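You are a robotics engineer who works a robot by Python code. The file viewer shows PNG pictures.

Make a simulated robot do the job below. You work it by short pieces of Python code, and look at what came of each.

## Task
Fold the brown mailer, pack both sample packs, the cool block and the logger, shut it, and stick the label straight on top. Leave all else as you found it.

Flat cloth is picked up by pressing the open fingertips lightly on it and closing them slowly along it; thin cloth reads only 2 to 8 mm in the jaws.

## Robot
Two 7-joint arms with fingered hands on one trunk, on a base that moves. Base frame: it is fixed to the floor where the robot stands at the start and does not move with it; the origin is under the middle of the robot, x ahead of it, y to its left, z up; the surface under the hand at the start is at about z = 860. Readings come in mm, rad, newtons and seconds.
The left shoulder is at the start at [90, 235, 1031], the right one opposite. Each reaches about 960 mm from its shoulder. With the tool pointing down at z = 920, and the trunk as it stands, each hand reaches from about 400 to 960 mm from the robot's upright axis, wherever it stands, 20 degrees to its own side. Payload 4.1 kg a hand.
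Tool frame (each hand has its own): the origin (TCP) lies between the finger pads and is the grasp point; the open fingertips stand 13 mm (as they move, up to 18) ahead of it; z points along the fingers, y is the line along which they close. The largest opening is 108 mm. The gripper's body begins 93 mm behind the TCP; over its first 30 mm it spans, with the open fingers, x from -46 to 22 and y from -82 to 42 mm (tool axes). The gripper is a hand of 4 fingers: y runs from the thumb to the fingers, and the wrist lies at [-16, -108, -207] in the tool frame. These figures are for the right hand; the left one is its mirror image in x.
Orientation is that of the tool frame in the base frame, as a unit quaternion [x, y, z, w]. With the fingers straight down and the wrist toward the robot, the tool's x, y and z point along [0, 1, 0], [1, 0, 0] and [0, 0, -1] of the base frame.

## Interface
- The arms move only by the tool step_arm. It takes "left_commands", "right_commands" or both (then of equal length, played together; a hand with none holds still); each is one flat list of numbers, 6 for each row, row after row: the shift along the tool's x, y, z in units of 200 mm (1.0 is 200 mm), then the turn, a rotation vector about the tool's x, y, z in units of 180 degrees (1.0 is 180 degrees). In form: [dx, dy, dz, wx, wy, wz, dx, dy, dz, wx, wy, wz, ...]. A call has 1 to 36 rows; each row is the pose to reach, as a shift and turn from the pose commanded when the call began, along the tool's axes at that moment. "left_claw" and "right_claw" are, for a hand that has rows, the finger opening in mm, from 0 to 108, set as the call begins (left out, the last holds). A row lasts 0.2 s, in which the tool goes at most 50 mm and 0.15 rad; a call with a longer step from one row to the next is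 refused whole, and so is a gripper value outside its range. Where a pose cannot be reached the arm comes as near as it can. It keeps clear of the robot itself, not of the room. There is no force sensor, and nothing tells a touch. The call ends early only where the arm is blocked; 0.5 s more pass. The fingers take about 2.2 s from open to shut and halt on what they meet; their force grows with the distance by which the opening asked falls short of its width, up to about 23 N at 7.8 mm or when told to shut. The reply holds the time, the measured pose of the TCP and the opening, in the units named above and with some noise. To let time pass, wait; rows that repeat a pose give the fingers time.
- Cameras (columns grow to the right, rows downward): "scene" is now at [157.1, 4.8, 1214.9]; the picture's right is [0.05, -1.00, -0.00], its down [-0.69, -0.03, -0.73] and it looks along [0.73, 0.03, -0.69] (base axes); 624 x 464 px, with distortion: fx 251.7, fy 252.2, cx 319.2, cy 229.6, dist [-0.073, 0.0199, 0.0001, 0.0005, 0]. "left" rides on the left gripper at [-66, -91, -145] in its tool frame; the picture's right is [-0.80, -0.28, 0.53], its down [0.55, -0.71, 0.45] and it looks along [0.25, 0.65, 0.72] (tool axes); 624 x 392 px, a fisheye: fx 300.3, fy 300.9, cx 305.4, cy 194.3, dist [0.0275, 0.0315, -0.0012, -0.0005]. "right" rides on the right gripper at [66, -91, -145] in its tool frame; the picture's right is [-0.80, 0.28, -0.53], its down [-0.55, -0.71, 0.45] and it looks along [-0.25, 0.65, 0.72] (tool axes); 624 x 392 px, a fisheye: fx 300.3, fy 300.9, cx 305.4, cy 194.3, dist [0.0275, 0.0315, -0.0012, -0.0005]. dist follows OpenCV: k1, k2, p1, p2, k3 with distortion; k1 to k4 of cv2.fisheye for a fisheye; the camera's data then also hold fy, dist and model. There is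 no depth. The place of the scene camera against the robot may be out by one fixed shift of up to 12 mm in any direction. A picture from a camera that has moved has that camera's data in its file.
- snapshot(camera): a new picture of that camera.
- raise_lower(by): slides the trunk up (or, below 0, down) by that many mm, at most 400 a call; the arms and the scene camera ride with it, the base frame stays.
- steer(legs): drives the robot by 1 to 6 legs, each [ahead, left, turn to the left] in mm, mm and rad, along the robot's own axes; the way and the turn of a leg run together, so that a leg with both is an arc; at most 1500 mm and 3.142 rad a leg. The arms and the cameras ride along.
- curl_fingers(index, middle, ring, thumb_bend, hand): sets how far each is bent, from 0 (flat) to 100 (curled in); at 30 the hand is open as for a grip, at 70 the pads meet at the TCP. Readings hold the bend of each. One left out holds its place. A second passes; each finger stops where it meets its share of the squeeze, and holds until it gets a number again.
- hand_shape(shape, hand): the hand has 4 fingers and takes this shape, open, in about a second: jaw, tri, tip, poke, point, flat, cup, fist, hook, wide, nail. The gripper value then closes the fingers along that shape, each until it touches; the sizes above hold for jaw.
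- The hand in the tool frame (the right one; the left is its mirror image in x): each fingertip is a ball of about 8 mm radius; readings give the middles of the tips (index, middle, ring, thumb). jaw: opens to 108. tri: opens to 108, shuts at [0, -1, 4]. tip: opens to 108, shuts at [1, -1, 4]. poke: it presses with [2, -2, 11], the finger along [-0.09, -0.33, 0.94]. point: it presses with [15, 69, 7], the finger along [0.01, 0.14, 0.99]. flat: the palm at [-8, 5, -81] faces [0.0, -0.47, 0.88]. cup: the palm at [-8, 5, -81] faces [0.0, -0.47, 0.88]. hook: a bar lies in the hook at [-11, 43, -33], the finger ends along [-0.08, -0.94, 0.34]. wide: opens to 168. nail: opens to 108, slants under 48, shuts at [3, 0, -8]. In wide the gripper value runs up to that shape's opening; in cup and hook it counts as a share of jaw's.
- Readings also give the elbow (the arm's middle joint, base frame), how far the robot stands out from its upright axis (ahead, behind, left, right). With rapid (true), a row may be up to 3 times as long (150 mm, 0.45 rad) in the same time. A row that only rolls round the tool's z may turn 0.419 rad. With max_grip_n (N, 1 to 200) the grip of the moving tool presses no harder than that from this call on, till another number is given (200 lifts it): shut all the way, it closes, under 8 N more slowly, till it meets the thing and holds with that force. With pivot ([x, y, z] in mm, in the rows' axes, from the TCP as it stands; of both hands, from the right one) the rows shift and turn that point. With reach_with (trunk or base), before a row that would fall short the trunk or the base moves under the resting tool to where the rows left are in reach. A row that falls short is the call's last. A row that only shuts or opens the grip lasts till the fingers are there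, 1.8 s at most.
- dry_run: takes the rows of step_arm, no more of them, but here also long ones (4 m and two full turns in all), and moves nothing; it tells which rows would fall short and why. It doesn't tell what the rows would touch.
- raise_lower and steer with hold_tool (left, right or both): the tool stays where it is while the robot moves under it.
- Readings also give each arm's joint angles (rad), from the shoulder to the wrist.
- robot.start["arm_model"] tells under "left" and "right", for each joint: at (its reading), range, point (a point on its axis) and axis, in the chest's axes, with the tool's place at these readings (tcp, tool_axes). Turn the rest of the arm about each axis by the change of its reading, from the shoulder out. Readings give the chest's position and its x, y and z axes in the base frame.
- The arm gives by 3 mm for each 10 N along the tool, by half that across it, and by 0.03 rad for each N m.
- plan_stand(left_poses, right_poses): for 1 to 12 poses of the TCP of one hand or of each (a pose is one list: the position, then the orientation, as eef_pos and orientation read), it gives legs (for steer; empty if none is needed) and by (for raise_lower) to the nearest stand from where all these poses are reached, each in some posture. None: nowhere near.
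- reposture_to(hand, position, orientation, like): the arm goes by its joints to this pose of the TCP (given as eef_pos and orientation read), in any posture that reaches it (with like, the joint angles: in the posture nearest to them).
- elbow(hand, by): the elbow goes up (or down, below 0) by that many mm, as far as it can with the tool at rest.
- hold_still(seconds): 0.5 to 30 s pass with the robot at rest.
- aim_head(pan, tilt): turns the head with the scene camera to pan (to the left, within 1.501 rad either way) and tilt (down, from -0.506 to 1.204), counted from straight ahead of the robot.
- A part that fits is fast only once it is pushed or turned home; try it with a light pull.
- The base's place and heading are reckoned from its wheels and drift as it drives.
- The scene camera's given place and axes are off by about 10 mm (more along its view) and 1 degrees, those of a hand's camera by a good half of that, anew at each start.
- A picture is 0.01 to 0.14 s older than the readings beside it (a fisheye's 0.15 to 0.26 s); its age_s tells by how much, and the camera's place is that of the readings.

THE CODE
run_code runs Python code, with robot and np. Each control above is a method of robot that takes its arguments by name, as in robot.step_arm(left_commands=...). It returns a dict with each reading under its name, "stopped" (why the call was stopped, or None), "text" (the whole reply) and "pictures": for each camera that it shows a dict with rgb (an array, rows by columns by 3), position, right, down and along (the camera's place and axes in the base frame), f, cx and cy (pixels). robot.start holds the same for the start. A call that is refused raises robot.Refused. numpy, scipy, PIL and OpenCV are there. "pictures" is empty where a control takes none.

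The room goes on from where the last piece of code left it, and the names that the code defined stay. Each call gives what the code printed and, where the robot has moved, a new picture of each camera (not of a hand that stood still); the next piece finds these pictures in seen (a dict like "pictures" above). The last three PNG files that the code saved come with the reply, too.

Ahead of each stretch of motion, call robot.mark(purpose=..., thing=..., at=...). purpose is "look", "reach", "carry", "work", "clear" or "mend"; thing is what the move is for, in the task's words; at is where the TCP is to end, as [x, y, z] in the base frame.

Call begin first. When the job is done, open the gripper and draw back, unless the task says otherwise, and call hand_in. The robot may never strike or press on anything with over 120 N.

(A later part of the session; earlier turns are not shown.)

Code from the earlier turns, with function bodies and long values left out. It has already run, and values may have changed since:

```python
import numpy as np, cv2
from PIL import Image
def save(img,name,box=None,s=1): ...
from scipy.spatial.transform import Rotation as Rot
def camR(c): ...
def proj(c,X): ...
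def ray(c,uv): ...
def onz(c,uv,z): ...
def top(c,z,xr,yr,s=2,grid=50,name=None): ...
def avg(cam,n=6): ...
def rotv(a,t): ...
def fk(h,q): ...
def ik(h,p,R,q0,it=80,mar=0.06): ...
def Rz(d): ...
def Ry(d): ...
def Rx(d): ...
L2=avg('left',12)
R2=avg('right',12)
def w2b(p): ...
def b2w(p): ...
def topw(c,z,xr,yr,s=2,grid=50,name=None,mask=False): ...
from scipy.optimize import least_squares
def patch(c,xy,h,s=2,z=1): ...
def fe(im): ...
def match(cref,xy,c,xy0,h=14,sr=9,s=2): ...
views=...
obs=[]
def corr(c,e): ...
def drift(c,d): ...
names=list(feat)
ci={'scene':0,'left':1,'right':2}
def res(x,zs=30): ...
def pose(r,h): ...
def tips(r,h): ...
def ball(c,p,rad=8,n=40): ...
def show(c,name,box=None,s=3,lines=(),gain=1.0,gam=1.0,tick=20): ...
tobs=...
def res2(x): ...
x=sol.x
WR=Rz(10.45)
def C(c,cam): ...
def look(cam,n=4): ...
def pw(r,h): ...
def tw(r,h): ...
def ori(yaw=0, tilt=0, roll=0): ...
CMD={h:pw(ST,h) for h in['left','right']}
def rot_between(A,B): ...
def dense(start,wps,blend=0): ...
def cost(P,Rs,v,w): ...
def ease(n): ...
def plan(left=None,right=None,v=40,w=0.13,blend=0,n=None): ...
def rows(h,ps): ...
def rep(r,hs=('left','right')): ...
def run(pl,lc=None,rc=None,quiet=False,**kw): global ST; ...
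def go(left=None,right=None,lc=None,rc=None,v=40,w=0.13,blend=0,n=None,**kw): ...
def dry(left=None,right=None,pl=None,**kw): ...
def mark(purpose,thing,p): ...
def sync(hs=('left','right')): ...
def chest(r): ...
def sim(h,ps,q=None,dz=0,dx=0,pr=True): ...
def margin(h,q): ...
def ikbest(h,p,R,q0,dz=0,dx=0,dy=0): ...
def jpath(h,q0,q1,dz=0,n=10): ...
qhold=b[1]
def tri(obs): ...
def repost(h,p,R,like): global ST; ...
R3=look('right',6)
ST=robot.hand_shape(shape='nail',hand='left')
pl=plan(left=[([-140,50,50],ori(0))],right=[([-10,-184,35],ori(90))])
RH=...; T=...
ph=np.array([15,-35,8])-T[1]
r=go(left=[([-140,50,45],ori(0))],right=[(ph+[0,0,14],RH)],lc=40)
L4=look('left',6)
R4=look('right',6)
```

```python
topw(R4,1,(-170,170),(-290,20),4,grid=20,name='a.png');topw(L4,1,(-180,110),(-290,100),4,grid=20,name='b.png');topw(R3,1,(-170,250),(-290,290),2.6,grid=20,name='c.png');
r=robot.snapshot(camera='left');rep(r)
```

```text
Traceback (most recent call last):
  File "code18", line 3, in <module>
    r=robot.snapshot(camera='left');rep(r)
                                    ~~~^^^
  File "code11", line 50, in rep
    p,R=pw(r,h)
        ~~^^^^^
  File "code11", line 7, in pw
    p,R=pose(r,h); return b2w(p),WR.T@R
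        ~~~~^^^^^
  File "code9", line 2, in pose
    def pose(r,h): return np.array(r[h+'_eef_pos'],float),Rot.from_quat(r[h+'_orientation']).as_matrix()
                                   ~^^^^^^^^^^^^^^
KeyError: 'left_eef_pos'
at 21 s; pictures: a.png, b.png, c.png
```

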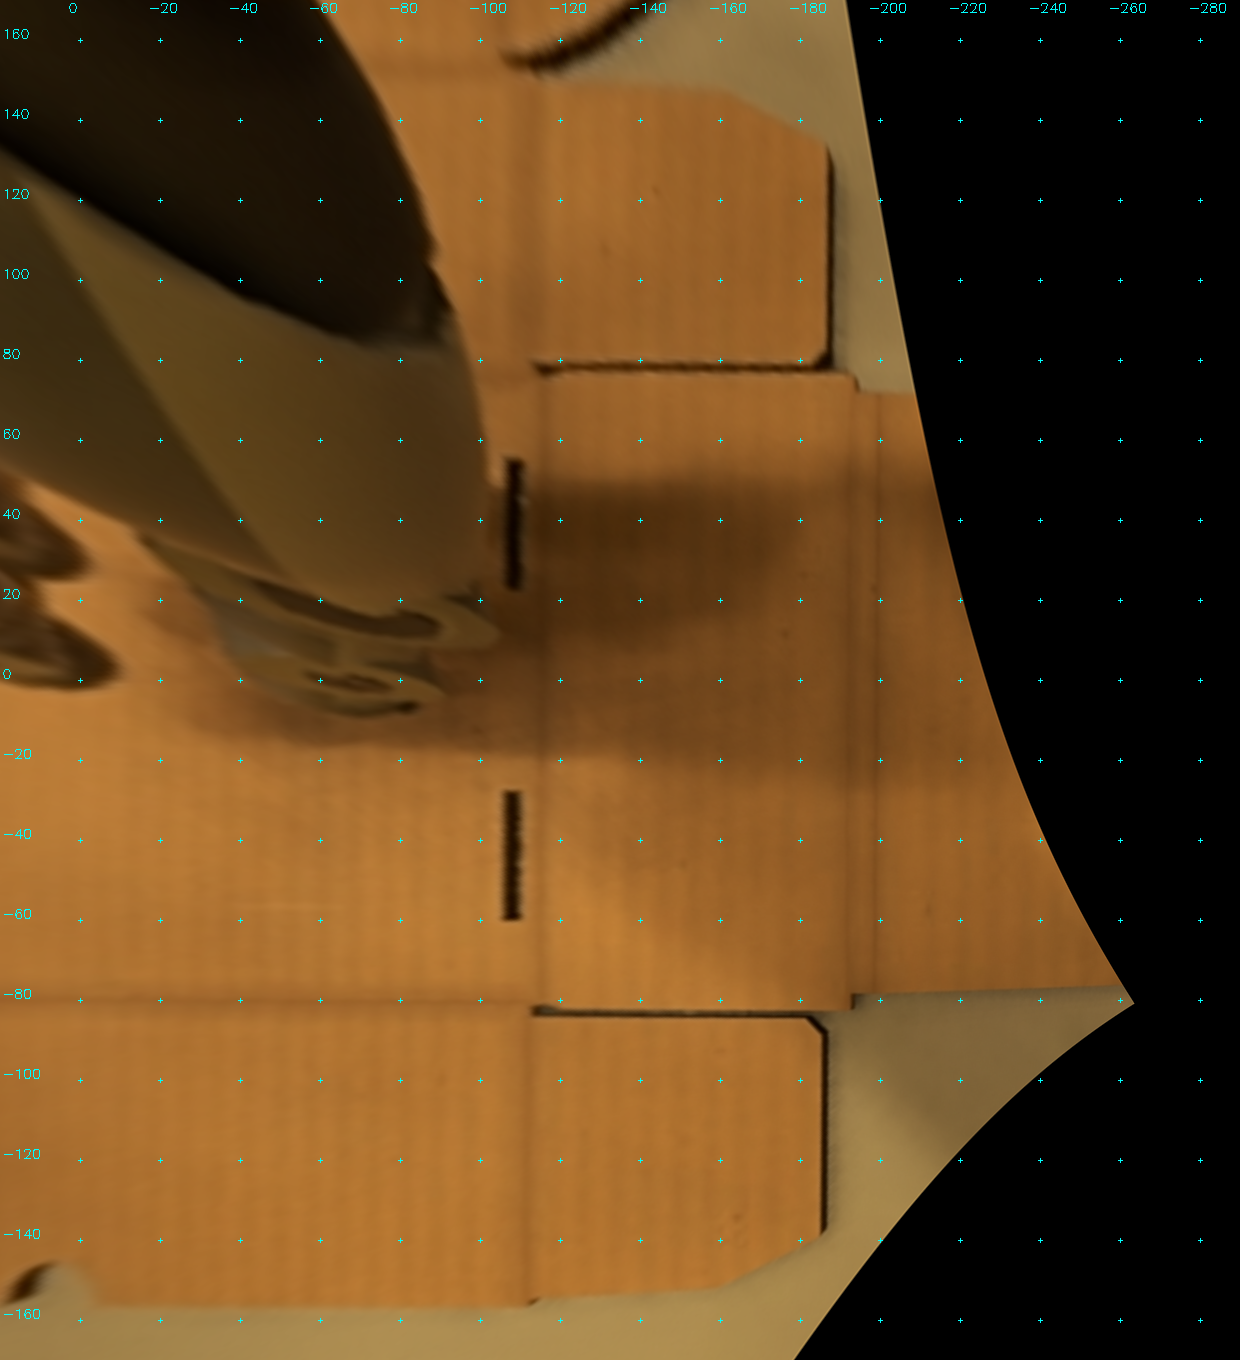

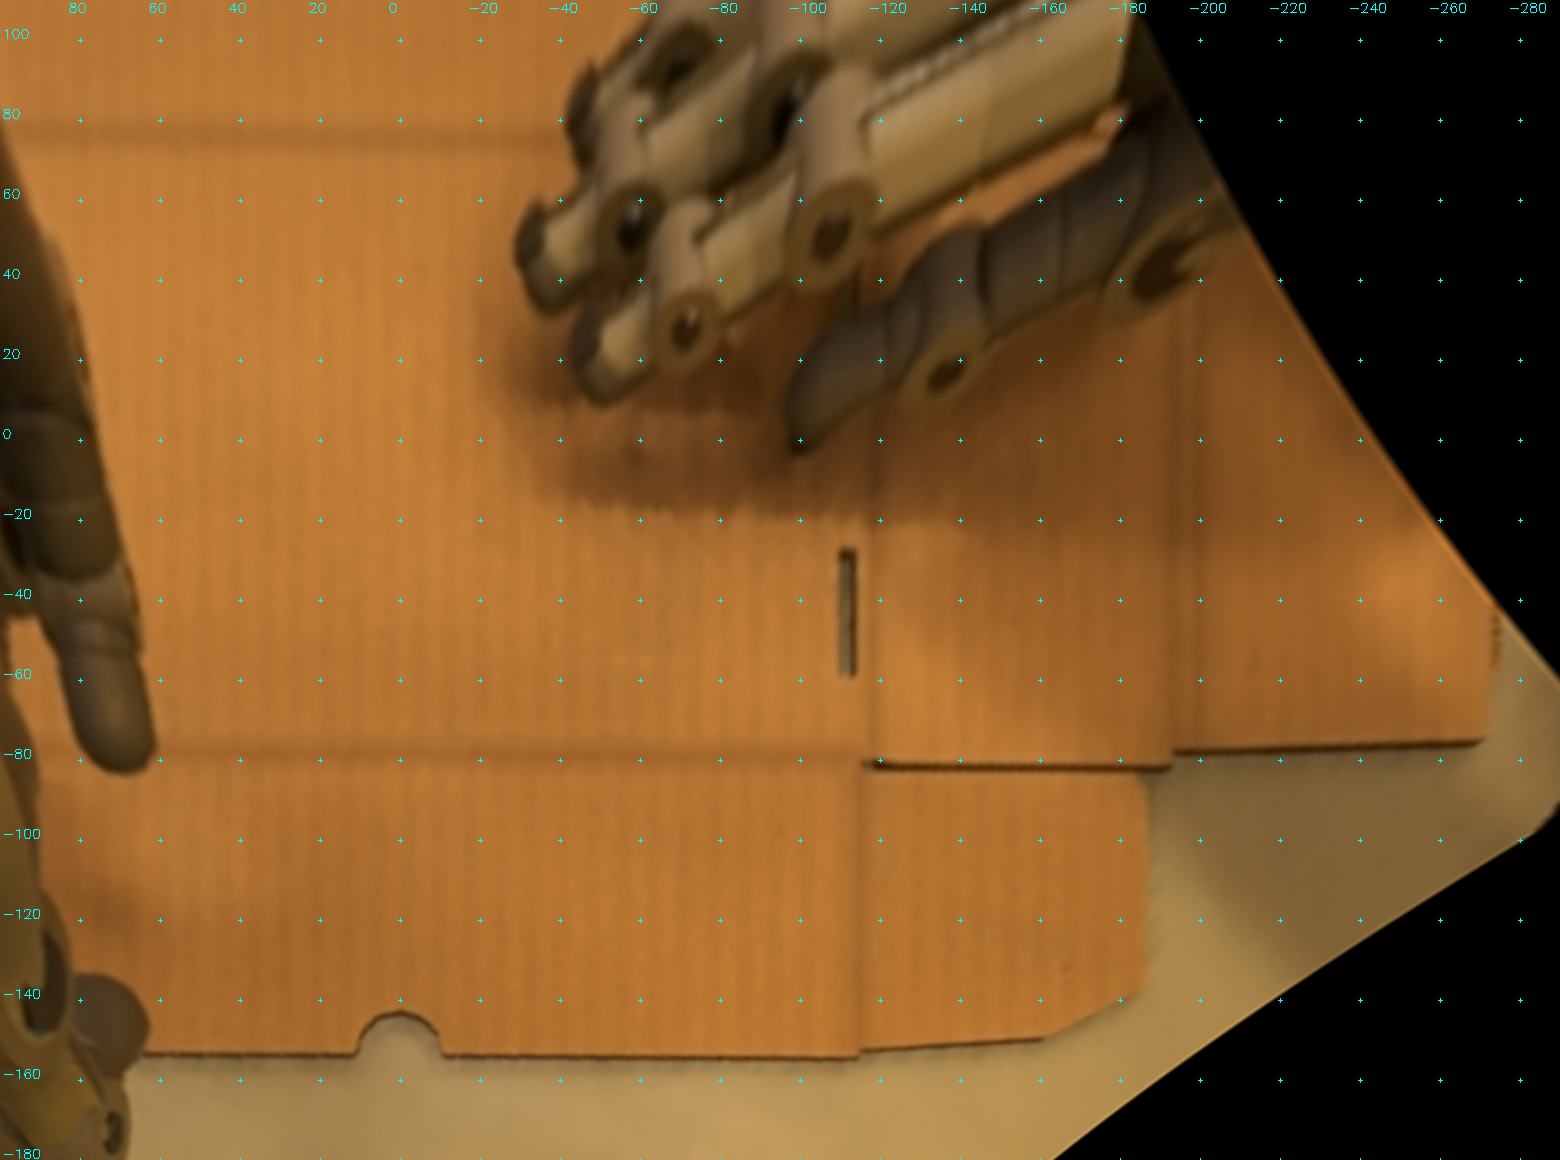

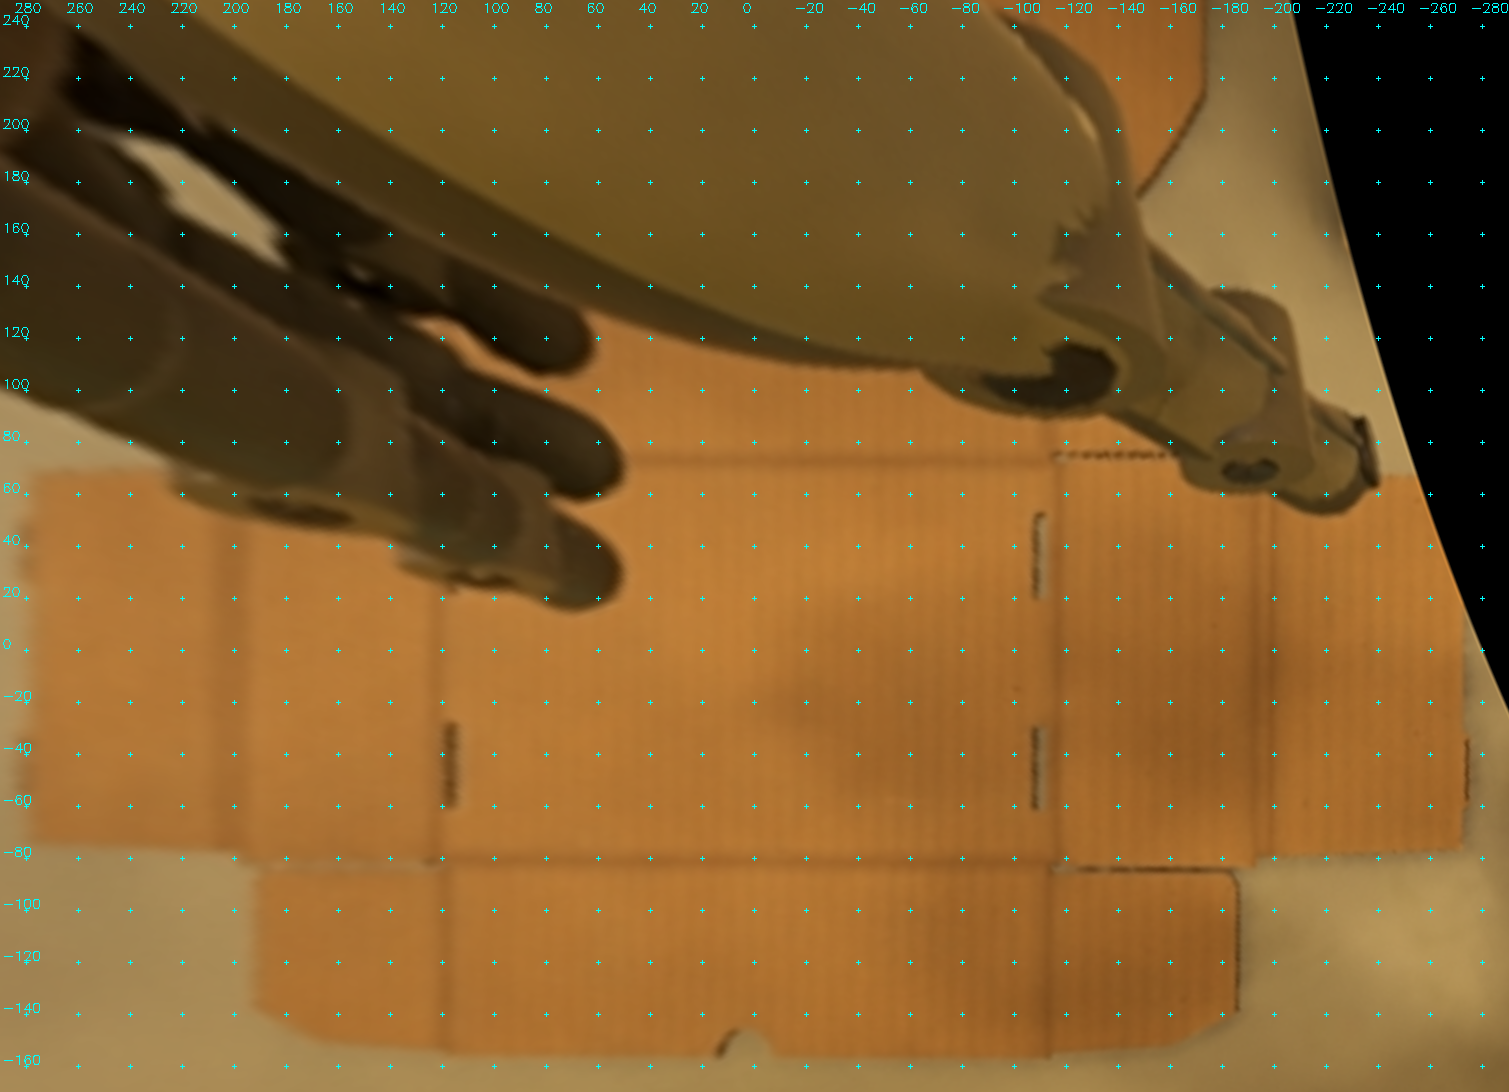

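```python
new={'R4':(R4,'right',{'s_fr':(-43.9,-108),'s_br':(38.9,-108.5),'ow_fr2':(-82.25,-193.25),'fw_r':(-156.25,-112.5),'ch1':(-152,-160.5),'ch2':(-138.25,-185.5),'ch3':(146.75,-161.25),'ch4':(133.25,-186.75)}),
'L4':(L4,'left',{'s_fr':(-43.1,-111.75),'ow_fr2':(-81.75,-193),'fw_r':(-154,-114.75),'ch1':(-149.5,-161.25),'ch2':(-136.75,-185.75),'iw_fr2':(-74.5,-271.25),'notch':(-142.75,0)}),
'R3':(R3,'right',{'s_fr':(-45.5,-109.6),'s_br':(36.2,-110),'s_fl':(-44.2,116.9),'fw_r':(-156.9,-113.8),'notch':(-145.8,3.5),'ow_fr2':(-83,-192.7),'iw_fr2':(-76.5,-272.7)})}
P0=x[22:].reshape(-1,3); P0=(P0-[14.3,-1.2,0])@Rz(1.15); P0={k:p for k,p in zip(names,P0)}
for vn,(c,cam,d) in new.items():
    views[vn]=(c['raw'],cam,1,(0,0))
    for k,xy in d.items():
        obs.append((vn,k,proj(c,w2b([*xy,1]))[0]))
        if k not in P0: P0[k]=np.array([*xy,1.])
names=list(P0)
L4tips=tips(ST,'left');R4tips=tips(ST,'right')
tobs+=[(L4['raw'],'left',L4tips[[0,3]],[(294,222.5),(317,299)]),(L4['raw'],'left',R4tips[[0,1,3]],[(365.5,86),(346,84),(411.5,62.5)])]
x0=np.r_[x[:22],np.array([P0[k] for k in names]).ravel()]
sol=least_squares(res2,x0,loss='soft_l1');x=sol.x
print(x[:18].reshape(3,6),x[18:22],np.sqrt(np.mean(sol.fun**2)));print(sol.fun[-42:])
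for k,p in zip(names,x[22:].reshape(-1,3)): print(k,np.round(p,1))
```

```text
[[ 3.35 -6.83  6.29  0.41 -0.1  -0.05]
 [-5.08 -4.54 -3.92  0.11 -0.12  0.23]
 [ 1.35  2.12  7.73 -0.25 -0.43  0.67]] [-0.59  0.36 -0.24  2.91] 1.1442382473812673
[ 0.31 -0.1  -1.41 -0.56 -0.56  0.6  -0.47 -5.95 -0.74 -0.28 -0.27  0.   -0.35  0.52  2.62 -6.26 -0.86  0.5  -1.93  0.09 -1.41  0.69  0.59 -0.41  1.1  -0.33  1.83 -0.02
  0.96  0.94 -0.62 -0.5   1.46  2.59 -0.65  3.15 -1.18  1.36 -1.56  1.49 -1.38 -1.78]
c_fl [-81.2 113.4   2.9]
c_fr [ -80.7 -115.2    2.9]
c_bl [ 73.  114.1   2.9]
c_br [  71.5 -115.7    2.9]
s_fl [-43.2 110.6   2.9]
s_fr [ -45.4 -112.9    3. ]
s_bl [ 40.  110.2   2.9]
s_br [  37.2 -112.7    2.9]
notch [-145.9   -0.9    3.4]
fe_l [-134.6  185.4    3.2]
fe_r [-138.2 -187.4    1.9]
iw_fl [-72.4 271.2   2.8]
iw_fr [ -75.7 -274.8    1.6]
iw_bl [ 67.7 270.2   3.7]
iw_br [  66.  -274.3    2. ]
ow_fl [-80.1 192.4   3.4]
ow_fr [ -82.1 -194.8    2.4]
ow_bl [ 73.2 186.5   2.8]
ow_br [  73.4 -192.1   -0.5]
be_l [127.9 184.    4. ]
be_r [ 127.  -188.1    3.4]
lid_l [149.6 113.8   2.7]
lid_r [ 149.  -117.7    2.5]
w_l [268.3 169.4   3.4]
w_r [ 266.2 -174.7    3.4]
t_l [295.2 102.9   2.9]
t_r [ 295.2 -109.3    3. ]
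tt_l [360.5  93.6   3.1]
tt_r [359.7 -98.5   3.6]
ow_fr2 [ -83.4 -196.1    1.9]
fw_r [-156.7 -116.6    2.6]
ch1 [-152.5 -164.     2.6]
ch2 [-139.2 -188.6    2.3]
ch3 [ 145.3 -164.7    2.9]
ch4 [ 131.8 -190.1    2.9]
iw_fr2 [ -76.5 -275.7    2. ]
at 21 s; pictures: none, as the robot has not moved
```

```python
CE={k:x[:18].reshape(3,6)[i].copy() for k,i in ci.items()}
sh=np.array([-4,-1,0.]);WO=w2b(sh)
for h in CMD: CMD[h]=(CMD[h][0]-sh,CMD[h][1])
L4=look('left',16)
a=show(L4,None,(330,20,450,105),11,gam=0.65,tick=10)
Image.fromarray(a).save('a.png')
show(L4,'b.png',(250,180,360,365),6,gam=0.6,tick=10)
a=show(R2,None,(255,320,340,392),9,gam=0.55,tick=10);b=show(L2,None,(280,320,365,392),9,gam=0.55,tick=10)
Image.fromarray(np.hstack([a,b])).save('c.png')
```

```text
at 21 s; pictures: a.png, b.png, c.png
```

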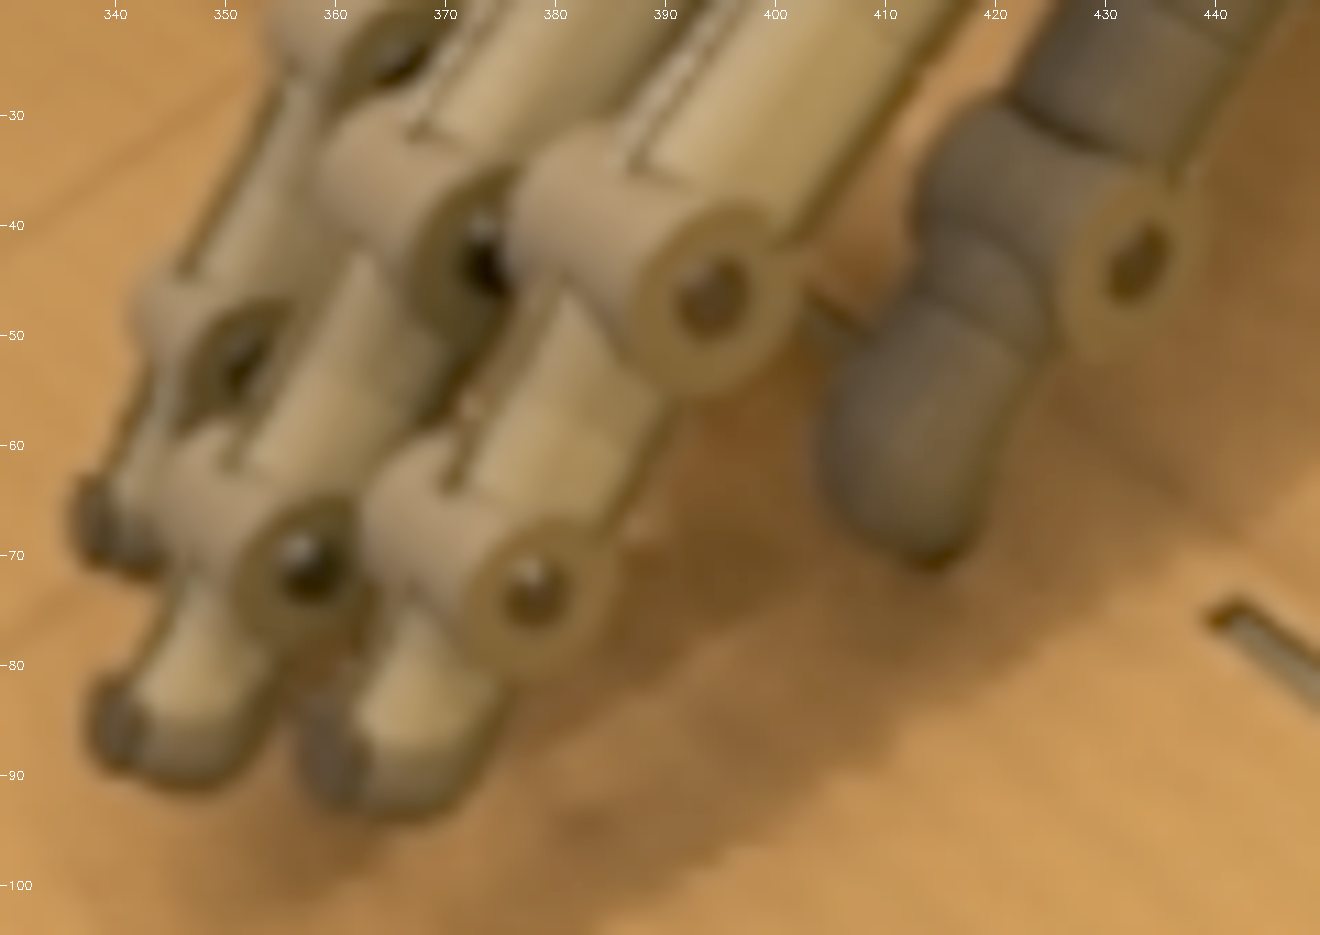

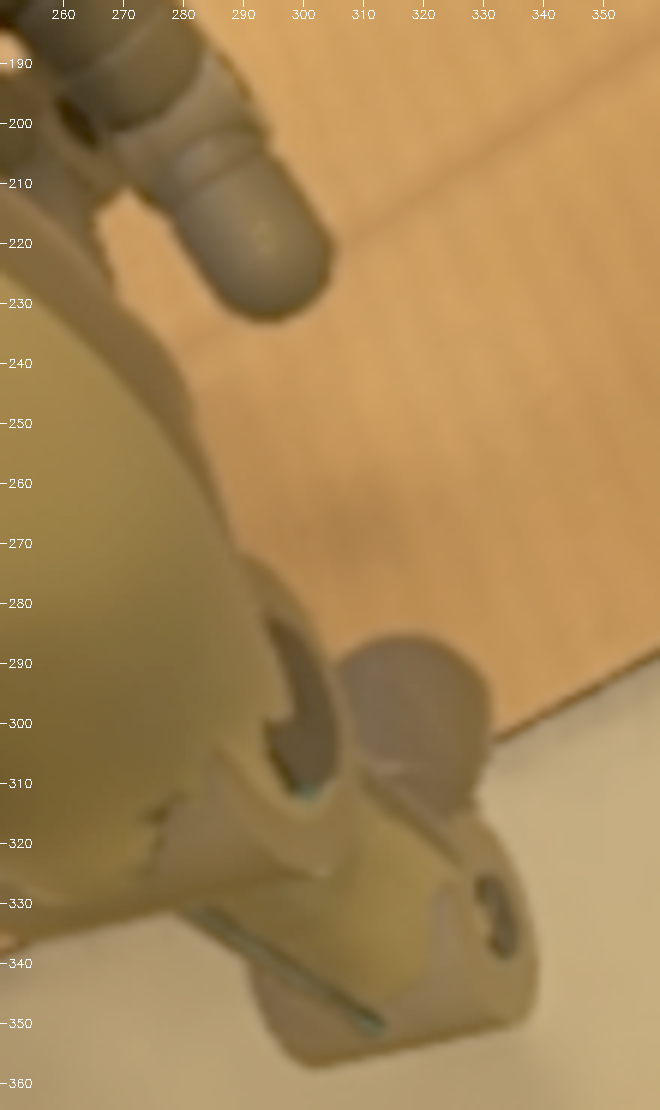

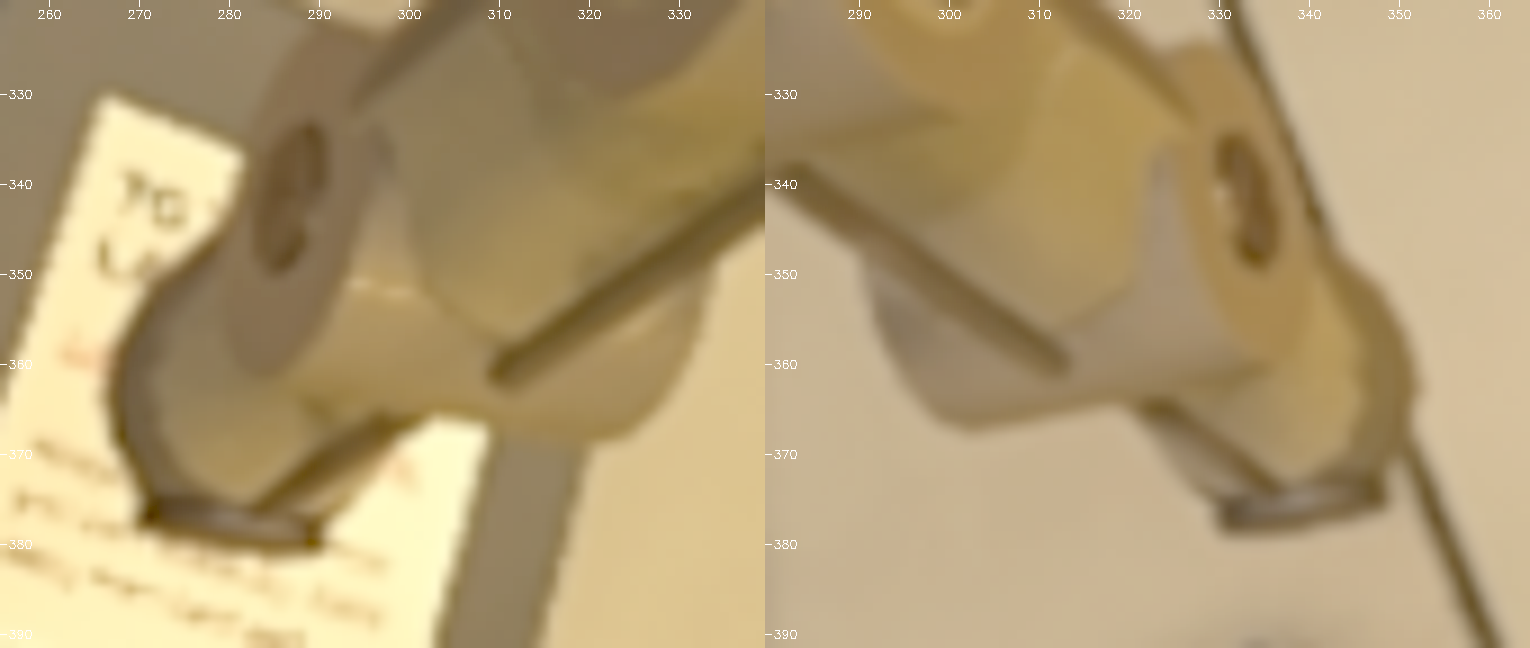

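```python
sync()
def tipP(h,i,X,R): return np.array(X,float)-R@np.array(ST[h+'_fingertips'][i])
RH=ori(90,9.5,4);RL=ori(0,6)
pr=tipP('right',1,[19,-34,7.5],RH);pl_=tipP('left',3,[-167,55,9],RL)
print(np.array(ST['right_fingertips'])@RH.T+pr)
pl=plan(left=[(pl_+[0,0,10],RL),(pl_,RL)],right=[(pr+[0,0,6],RH),(pr,RH)],v=10,w=0.04)
r=dry(pl=pl)
if 'every row' in r['text']:
    mark('reach','front wall of the brown mailer',pl_)
    r=run(pl);print(r['left_fingertips'],r['right_fingertips'])
```

```text
[[ -3.24 -47.    11.27]
 [ 19.   -34.     7.5 ]
 [ 44.   -45.4    9.  ]
 [ -4.41 -97.52   7.78]]
6 every row is in reach
left fingertips at the last pose, as now bent (base frame): [[460.0, 360.0, 874.0], [423.0, 365.0, 914.0], [415.0, 380.0, 922.0], [406.0, 352.0, 870.0]]
right fingertips at the last pose, as now bent (base frame): [[584.0, 281.0, 872.0], [605.0, 297.0, 867.0], [630.0, 291.0, 869.0], [592.0, 231.0, 867.0]]
t 22.3 rows 6
left tcp [-138.8   56.1    6.6] err [-0.5  2.2  3.7] [-0.1 -0.2  0. ] w 39.1 q [ 0.61  0.61 -1.48  2.28 -0.11 -1.77  1.67] elb [-267.  404.  158.]
   tips [[-112.7, 54.7, 16.4], [-147.6, 66.8, 56.0], [-152.3, 83.5, 63.9], [-167.5, 57.2, 12.6]]
right tcp [   6.6 -144.1  -30.9] err [-0.2  0.6  0.6] [ 0.8 -0.2  0. ] w 103.8 q [ 0.63  0.63 -0.65  1.53  1.58 -1.24 -1.01] elb [-282. -426.  184.]
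   tips [[-3.7, -47.0, 13.1], [18.2, -34.9, 10.3], [43.6, -45.4, 11.1], [-6.2, -93.4, 13.1]]
[[-1.4, 27.0, -6.9], [10.7, -3.4, -50.1], [27.3, -7.3, -58.5], [1.1, -27.9, -9.1]] [[11.9, 103.4, -25.3], [-10.3, 114.8, -21.8], [-35.4, 104.6, -26.1], [15.0, 57.7, -33.3]]
at 22 s; pictures: scene, right, left
```

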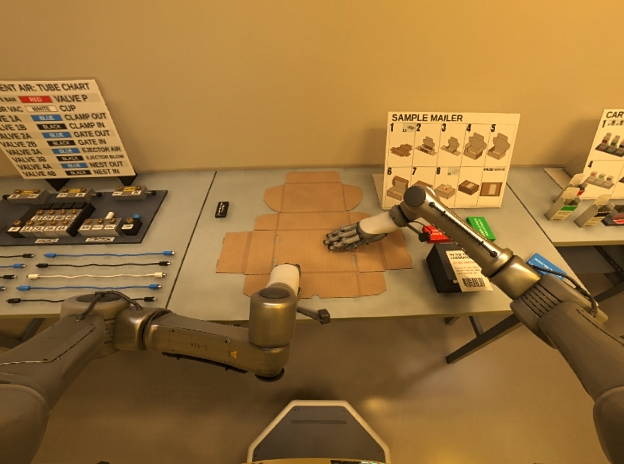

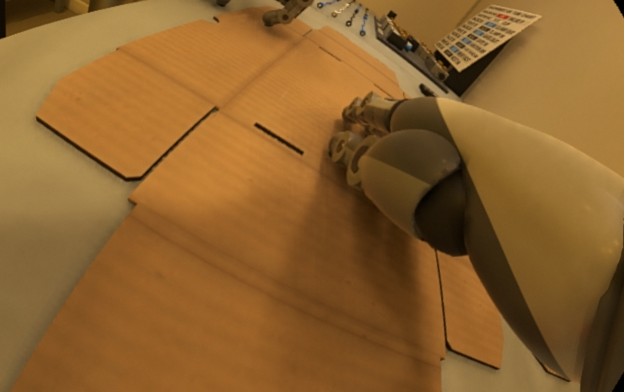

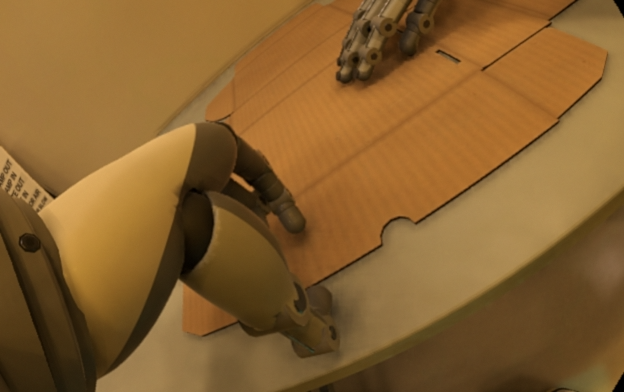

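```python
def camtool(c,r,h):
    p,R=pose(r,h); return R.T@(c['position']-p),R.T@camR(c).T
CT={h:camtool(robot.start['pictures'][h],robot.start,h) for h in('left','right')}
def now(h,c=None):
    c=c or avg(h,3);R=camR(c).T@CT[h][1].T;R=Rot.from_matrix(R).as_matrix();p=c['position']-R@CT[h][0];return b2w(p),WR.T@R
L5=look('left',8);R5=look('right',8)
for h,c in(('left',L5),('right',R5)):
    p,R=now(h,c['raw']);print(h,p,p-CMD[h][0],np.degrees(Rot.from_matrix(R@CMD[h][1].T).as_rotvec()))
print(ST['text'])
show(R5,'a.png',(220,0,340,60),10,[ball(R5,p) for p in tips(ST,'left')]+[proj(R5,w2b([[-152.5,y,3] for y in range(-100,110,10)]))],gam=0.7,tick=10)
show(L5,'b.png',(230,190,430,380),5,[proj(L5,w2b([[-152.5,y,3] for y in range(-100,110,10)]))],gam=0.7,tick=10);
```

```text
left [-139.09   55.55    6.28] [-0.79  1.65  3.41] [-0.04 -0.08  0.09]
right [   6.14 -143.45  -31.97] [-0.72  1.23 -0.47] [ 0.74 -0.21 -0.16]
time: 22.3
left_eef_pos: [432.9, 357.4, 866.6]
left_orientation: [0.639, 0.768, 0.041, 0.035]
left_gripper_width: 39.1
left_shape: nail
left_bend: [62.0, 93.0, 95.0, 30.0]
left_fingertips: [[-1.4, 27.0, -6.9], [10.7, -3.4, -50.1], [27.3, -7.3, -58.5], [1.1, -27.9, -9.1]]
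left_joint angles: [0.614, 0.607, -1.478, 2.281, -0.112, -1.768, 1.672]
left_elbow: [244.0, 676.4, 1018.5]
right_eef_pos: [612.2, 186.9, 829.1]
right_orientation: [-0.094, 0.991, 0.086, -0.041]
right_gripper_width: 103.8
right_shape: flat
right_bend: [0.0, 0.0, 0.0, 29.0]
right_fingertips: [[11.9, 103.4, -25.3], [-10.3, 114.8, -21.8], [-35.4, 104.6, -26.1], [15.0, 57.7, -33.3]]
right_joint angles: [0.627, 0.627, -0.648, 1.531, 1.583, -1.244, -1.007]
right_elbow: [379.1, -142.4, 1043.6]
left joints allow a turn about the tool's z of: [2.269, -0.349]
right joints allow a turn about the tool's z of: [2.967, -2.443]
trunk travel left (down, up): [-786.0, 154.0]
robot x, y, heading: [3.4, 227.3, 0.138]
stands out: [683.0, 289.0, 476.0, 508.0]
chest position: [7.4, 229.0, 1278.1]
chest axes: [[0.9894, 0.1452, -0.0032], [-0.1452, 0.9894, 0.0005], [0.0033, 0.0, 1.0]]
head pan, tilt: [0.002, 0.88]
at 22 s; pictures: a.png, b.png
```

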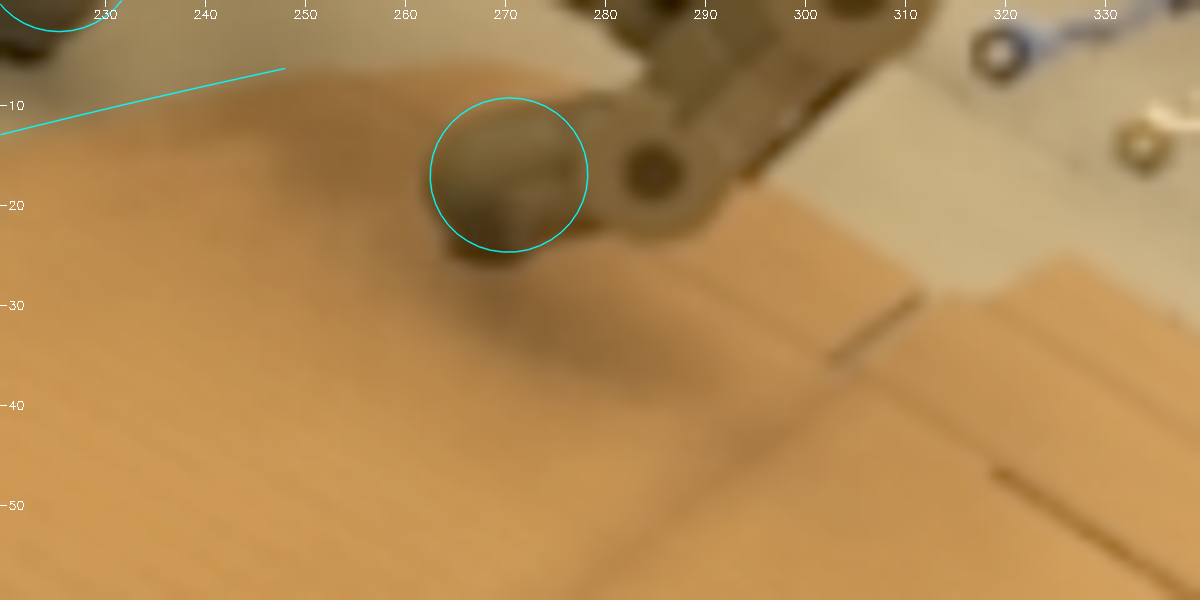

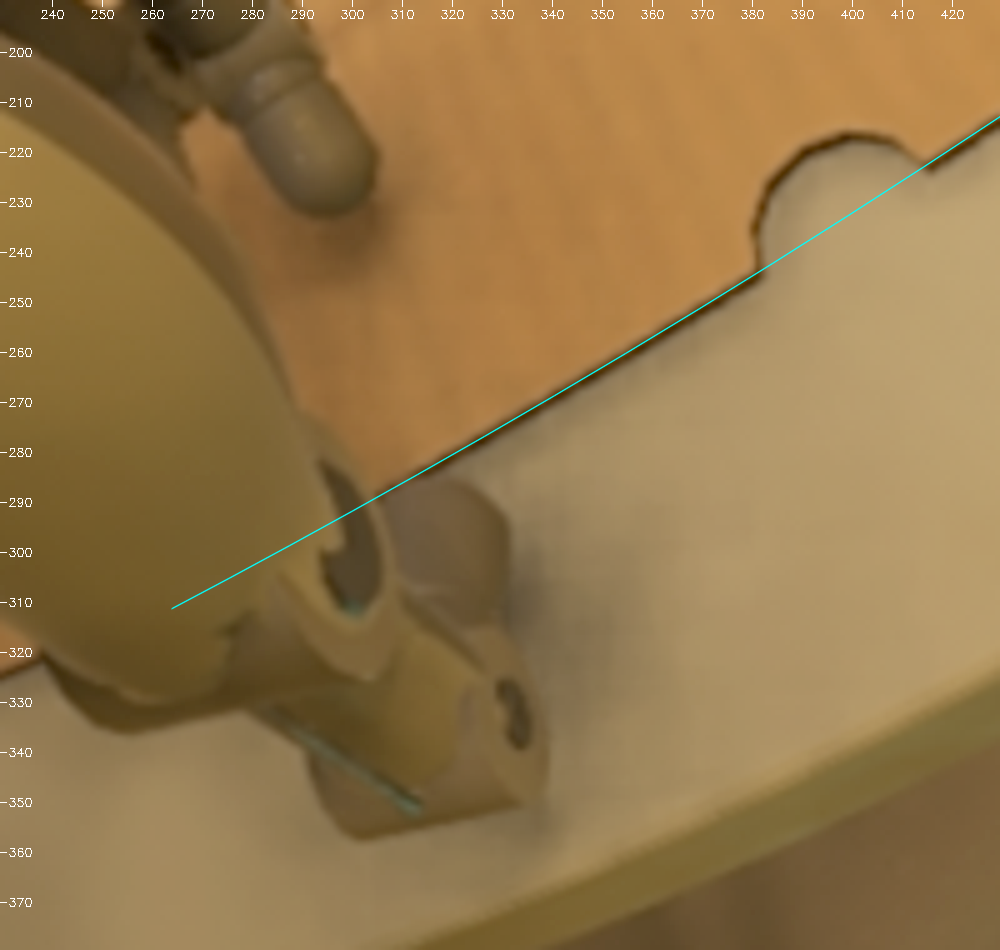

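```python
mark('work','front wall of the brown mailer',CMD['left'][0]+[7,0,-2])
r=go(left=[(CMD['left'][0]+[7,0,-2],RL)],v=4);print(r['left_fingertips'])
R5=look('right',4)
show(R5,'a.png',(200,0,320,60),10,[ball(R5,p) for p in tips(ST,'left')],gam=0.7,tick=10);
```

```text
t 23.2 rows 2
left tcp [-129.2   56.3    3.3] err [2.1 2.4 2.4] [-0.1 -0.2 -0.1] w 39.1 q [ 0.62  0.61 -1.47  2.26 -0.1  -1.74  1.67] elb [-268.  406.  159.]
   tips [[-103.1, 54.9, 13.1], [-137.9, 67.1, 52.7], [-142.7, 83.7, 60.6], [-157.9, 57.5, 9.3]]
[[-1.4, 27.0, -6.9], [10.7, -3.4, -50.1], [27.3, -7.3, -58.5], [1.1, -27.9, -9.1]]
at 23 s; pictures: scene, left, a.png
```

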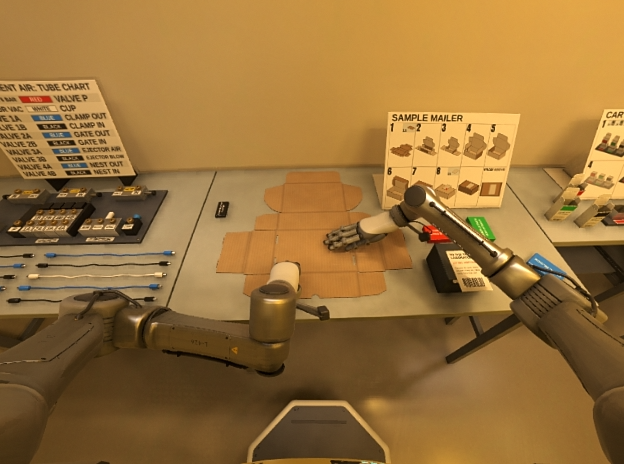

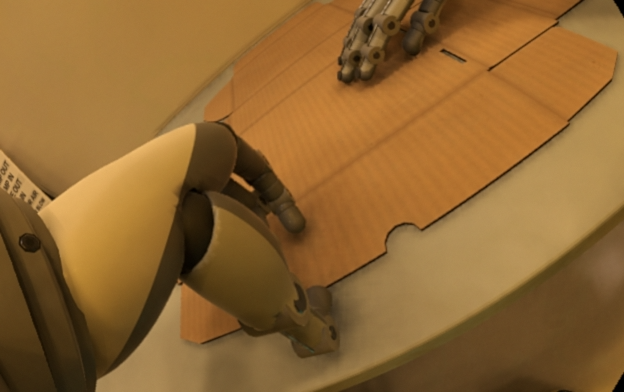

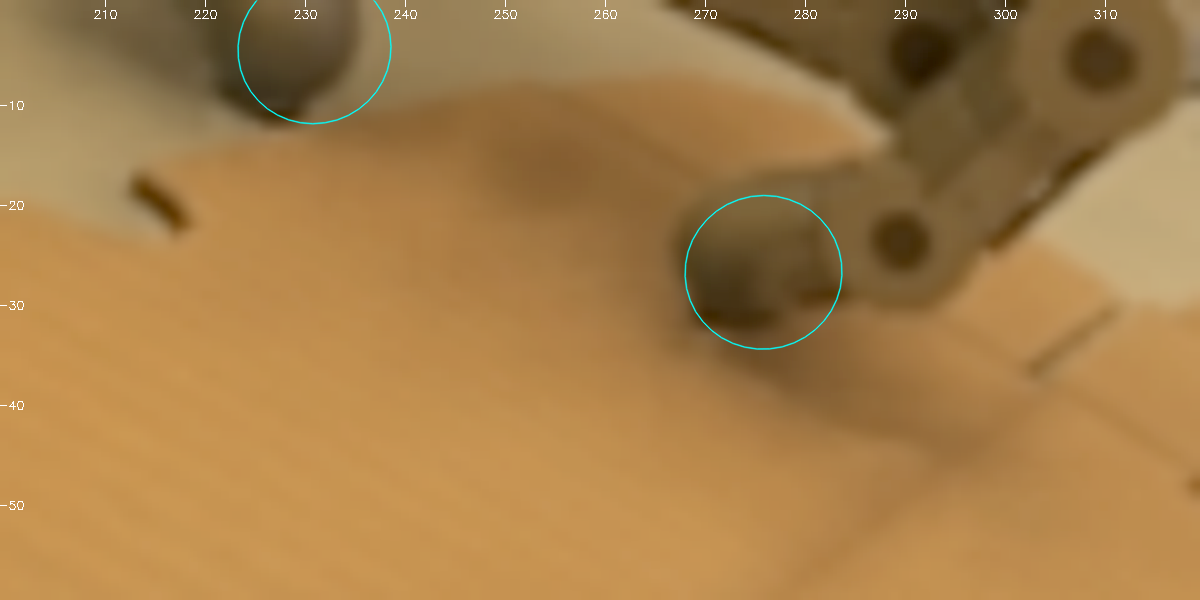

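```python
for i in range(4):
    p,R=now('left',robot.snapshot(camera='left')['pictures']['left']);print(p,p-CMD['left'][0])
L6=look('left',6)
show(L6,'b.png',(230,190,430,380),5,[proj(L6,w2b([[-152.5,y,3] for y in range(-100,110,10)]))],gam=0.7,tick=10);
```

```text
[-131.03   56.2     3.55] [0.27 2.3  2.69]
[-131.03   56.2     3.55] [0.27 2.3  2.69]
[-131.03   56.2     3.55] [0.27 2.3  2.69]
[-131.03   56.2     3.55] [0.27 2.3  2.69]
at 23 s; pictures: b.png
```

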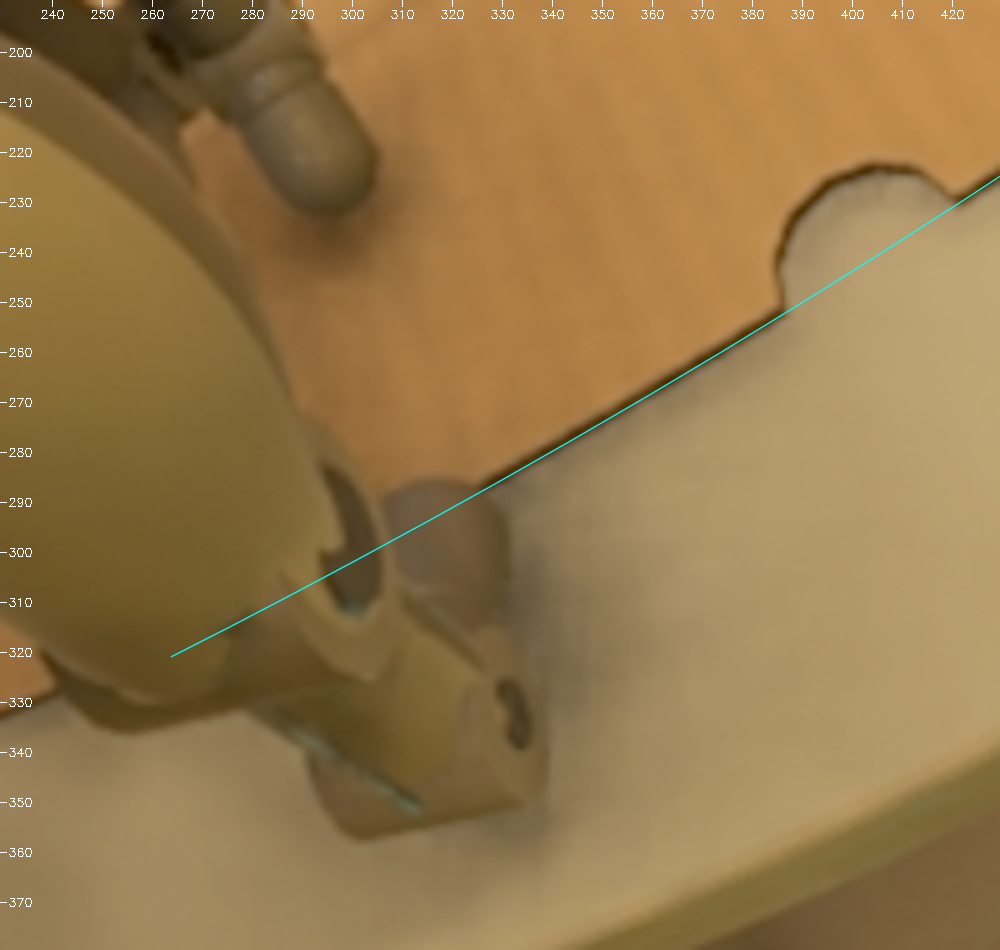

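```python
TH=np.array(ST['left_fingertips'][3])
th=CMD['left'][0]+CMD['left'][1]@TH;print(th)
RL=ori(0,10)
r=go(left=[(th+[1,0,-2.5]-RL@TH,RL)],v=4,w=0.04);print(r['left_fingertips'])
def st(h):
    p,R=now(h,robot.snapshot(camera=h)['pictures'][h]);T=np.array(ST[h+'_fingertips'])
    print(h,'settled',p,'err',p-CMD[h][0],np.degrees(Rot.from_matrix(R@CMD[h][1].T).as_rotvec()),'tips',(T@R.T+p).round(1).tolist())
    return p,R
st('left');st('right')
R5=look('right',4)
show(R5,'a.png',(200,0,320,60),10,[],gam=0.7,tick=10);
```

```text
[-160.   55.    7.]
t 24.0 rows 2
left tcp [-130.6   55.     3.4] err [-0.7  1.1  3. ] [-0.2 -0.2 -0. ] w 39.2 q [ 0.61  0.61 -1.5   2.25 -0.2  -1.74  1.68] elb [-272.  408.  156.]
   tips [[-105.3, 53.6, 15.0], [-142.8, 65.9, 52.1], [-148.1, 82.5, 59.6], [-159.7, 56.1, 7.4]]
[[-1.4, 27.0, -6.9], [10.7, -3.4, -50.1], [27.3, -7.3, -58.5], [1.1, -27.9, -9.1]]
left settled [-130.35   55.98    5.18] err [-0.41  2.08  4.8 ] [-0.08  0.02 -0.05] tips [[-105.0, 54.6, 16.7], [-142.4, 66.8, 53.9], [-147.7, 83.4, 61.5], [-159.4, 57.1, 9.3]]
right settled [   5.18 -142.58  -29.48] err [-1.68  2.1   2.03] [ 0.93 -0.02 -0.07] tips [[-4.8, -45.6, 14.9], [17.7, -33.5, 11.6], [42.4, -44.0, 12.6], [-7.7, -94.4, 12.6]]
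at 24 s; pictures: scene, left, a.png
```

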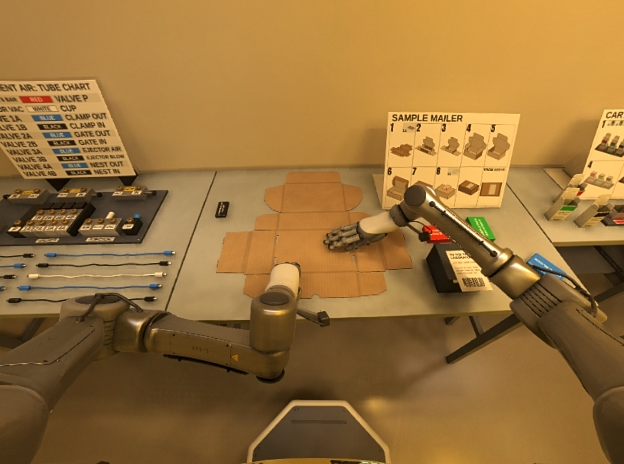

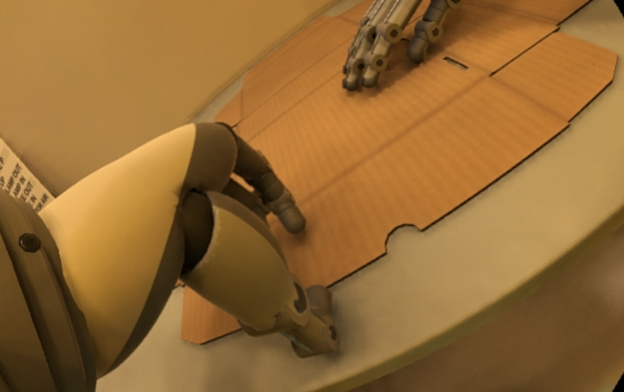

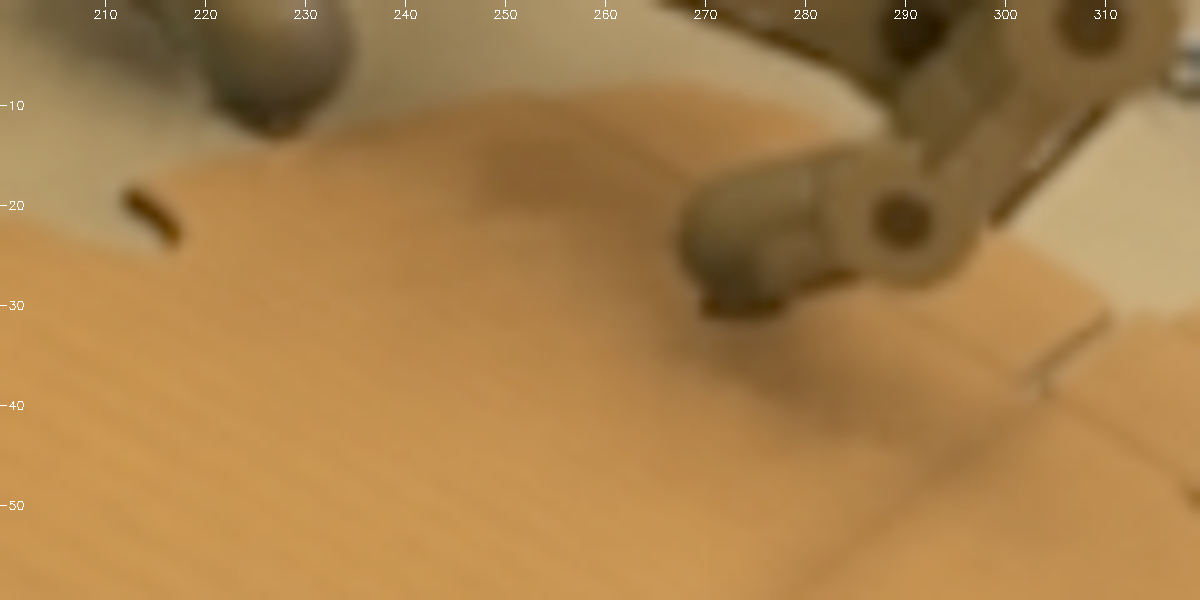

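```python
def relpose(cref,c,pts,z=3,h=10):
    O=[]
    for xy in pts:
        T=fe(patch(cref,xy,h,4,z));I=fe(patch(c,xy,h+6,4,z))
        m=cv2.matchTemplate(I,T,cv2.TM_CCOEFF_NORMED);i,j=np.unravel_index(m.argmax(),m.shape)
        if min(i,j)==0 or max(i,j)==m.shape[0]-1 or m[i,j]<0.8: continue
        di=0.5*(m[i-1,j]-m[i+1,j])/(m[i-1,j]-2*m[i,j]+m[i+1,j]);dj=0.5*(m[i,j-1]-m[i,j+1])/(m[i,j-1]-2*m[i,j]+m[i,j+1])
        O.append((w2b([*xy,z]),proj(c,w2b([xy[0]+6-(i+di)/4,xy[1]+6-(j+dj)/4,z]))[0]))
    X=np.array([o[0] for o in O]);U=np.array([o[1] for o in O])
    f=lambda e: np.r_[((proj(corr(c,e),X)-U)/0.15).ravel(),e[:3]/2,e[3:]/0.2]
    s=least_squares(f,np.zeros(6),loss='soft_l1');return corr(c,s.x),len(O),np.abs(s.fun[:-6]).mean()*0.15
L7=look('left',8)
pts=[(-143,0),(-40,-111),(-25,-111),(-57,-111),(-79,-194),(-152,-115),(-148,-162),(-135,-187),(-78,-116),(-152,11),(-152,-11)]
thc=camR(L5)@(w2b(now('left',L5['raw'])[0]+now('left',L5['raw'])[1]@TH)-L5['position'])
for nm,c in(('L4',L4),('L5',L5),('L6',L6),('L7',L7)):
    cc,n,e=relpose(L5,c,pts);print(nm,n,round(e,2),b2w(cc['position']+camR(cc).T@thc),b2w(c['position']+camR(c).T@thc))
```

```text
L4 10 0.19 [-166.51   52.47   55.28] [-165.5    52.31   53.75]
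L5 11 0.03 [-167.8    56.65   12.4 ] [-167.79   56.64   12.35]
L6 9 0.12 [-160.57   57.46    9.83] [-159.73   57.31    9.68]
L7 9 0.23 [-160.45   57.28    9.08] [-159.4    57.13    9.3 ]
at 24 s; pictures: none, as the robot has not moved
```

```python
mark('work','front wall of the brown mailer',CMD['left'][0]+[15,0,0])
r=go(left=[(CMD['left'][0]+[15,0,0],RL)],right=[(CMD['right'][0]+[0,0,-2],RH)],v=3.5);print(r['left_fingertips'],r['right_fingertips'])
R5=look('right',4);L8=look('left',4)
show(R5,'a.png',(160,0,320,80),8,[],gam=0.7,tick=10)
show(L8,'b.png',(170,150,470,380),4,[proj(L8,w2b([[-152.5,y,3] for y in range(-100,110,10)]))],gam=0.7,tick=10);
```

```text
t 25.7 rows 6
left tcp [-119.2   54.     5.9] err [-4.3  0.1  5.5] [-0.2  0.2 -0.1] w 41.1 q [ 0.62  0.61 -1.48  2.23 -0.17 -1.71  1.67] elb [-267.  407.  162.]
   tips [[-93.8, 52.6, 17.3], [-131.1, 64.9, 54.7], [-136.3, 81.6, 62.2], [-151.2, 55.7, 9.8]]
right tcp [   5.9 -144.2  -28.2] err [-1.   0.5  5.3] [ 0.9  0.2 -0.3] w 103.8 q [ 0.63  0.62 -0.64  1.52  1.59 -1.25 -1.  ] elb [-276. -424.  184.]
   tips [[-3.6, -47.1, 16.1], [19.0, -35.2, 12.8], [43.7, -45.7, 13.8], [-5.1, -98.0, 12.3]]
[[-1.4, 27.0, -6.9], [10.7, -3.4, -50.1], [27.3, -7.3, -58.5], [1.6, -30.8, -9.3]] [[11.9, 103.4, -25.3], [-10.9, 114.7, -21.5], [-35.4, 104.6, -26.1], [13.5, 52.7, -30.6]]
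at 26 s; pictures: scene, left, a.png, b.png
```

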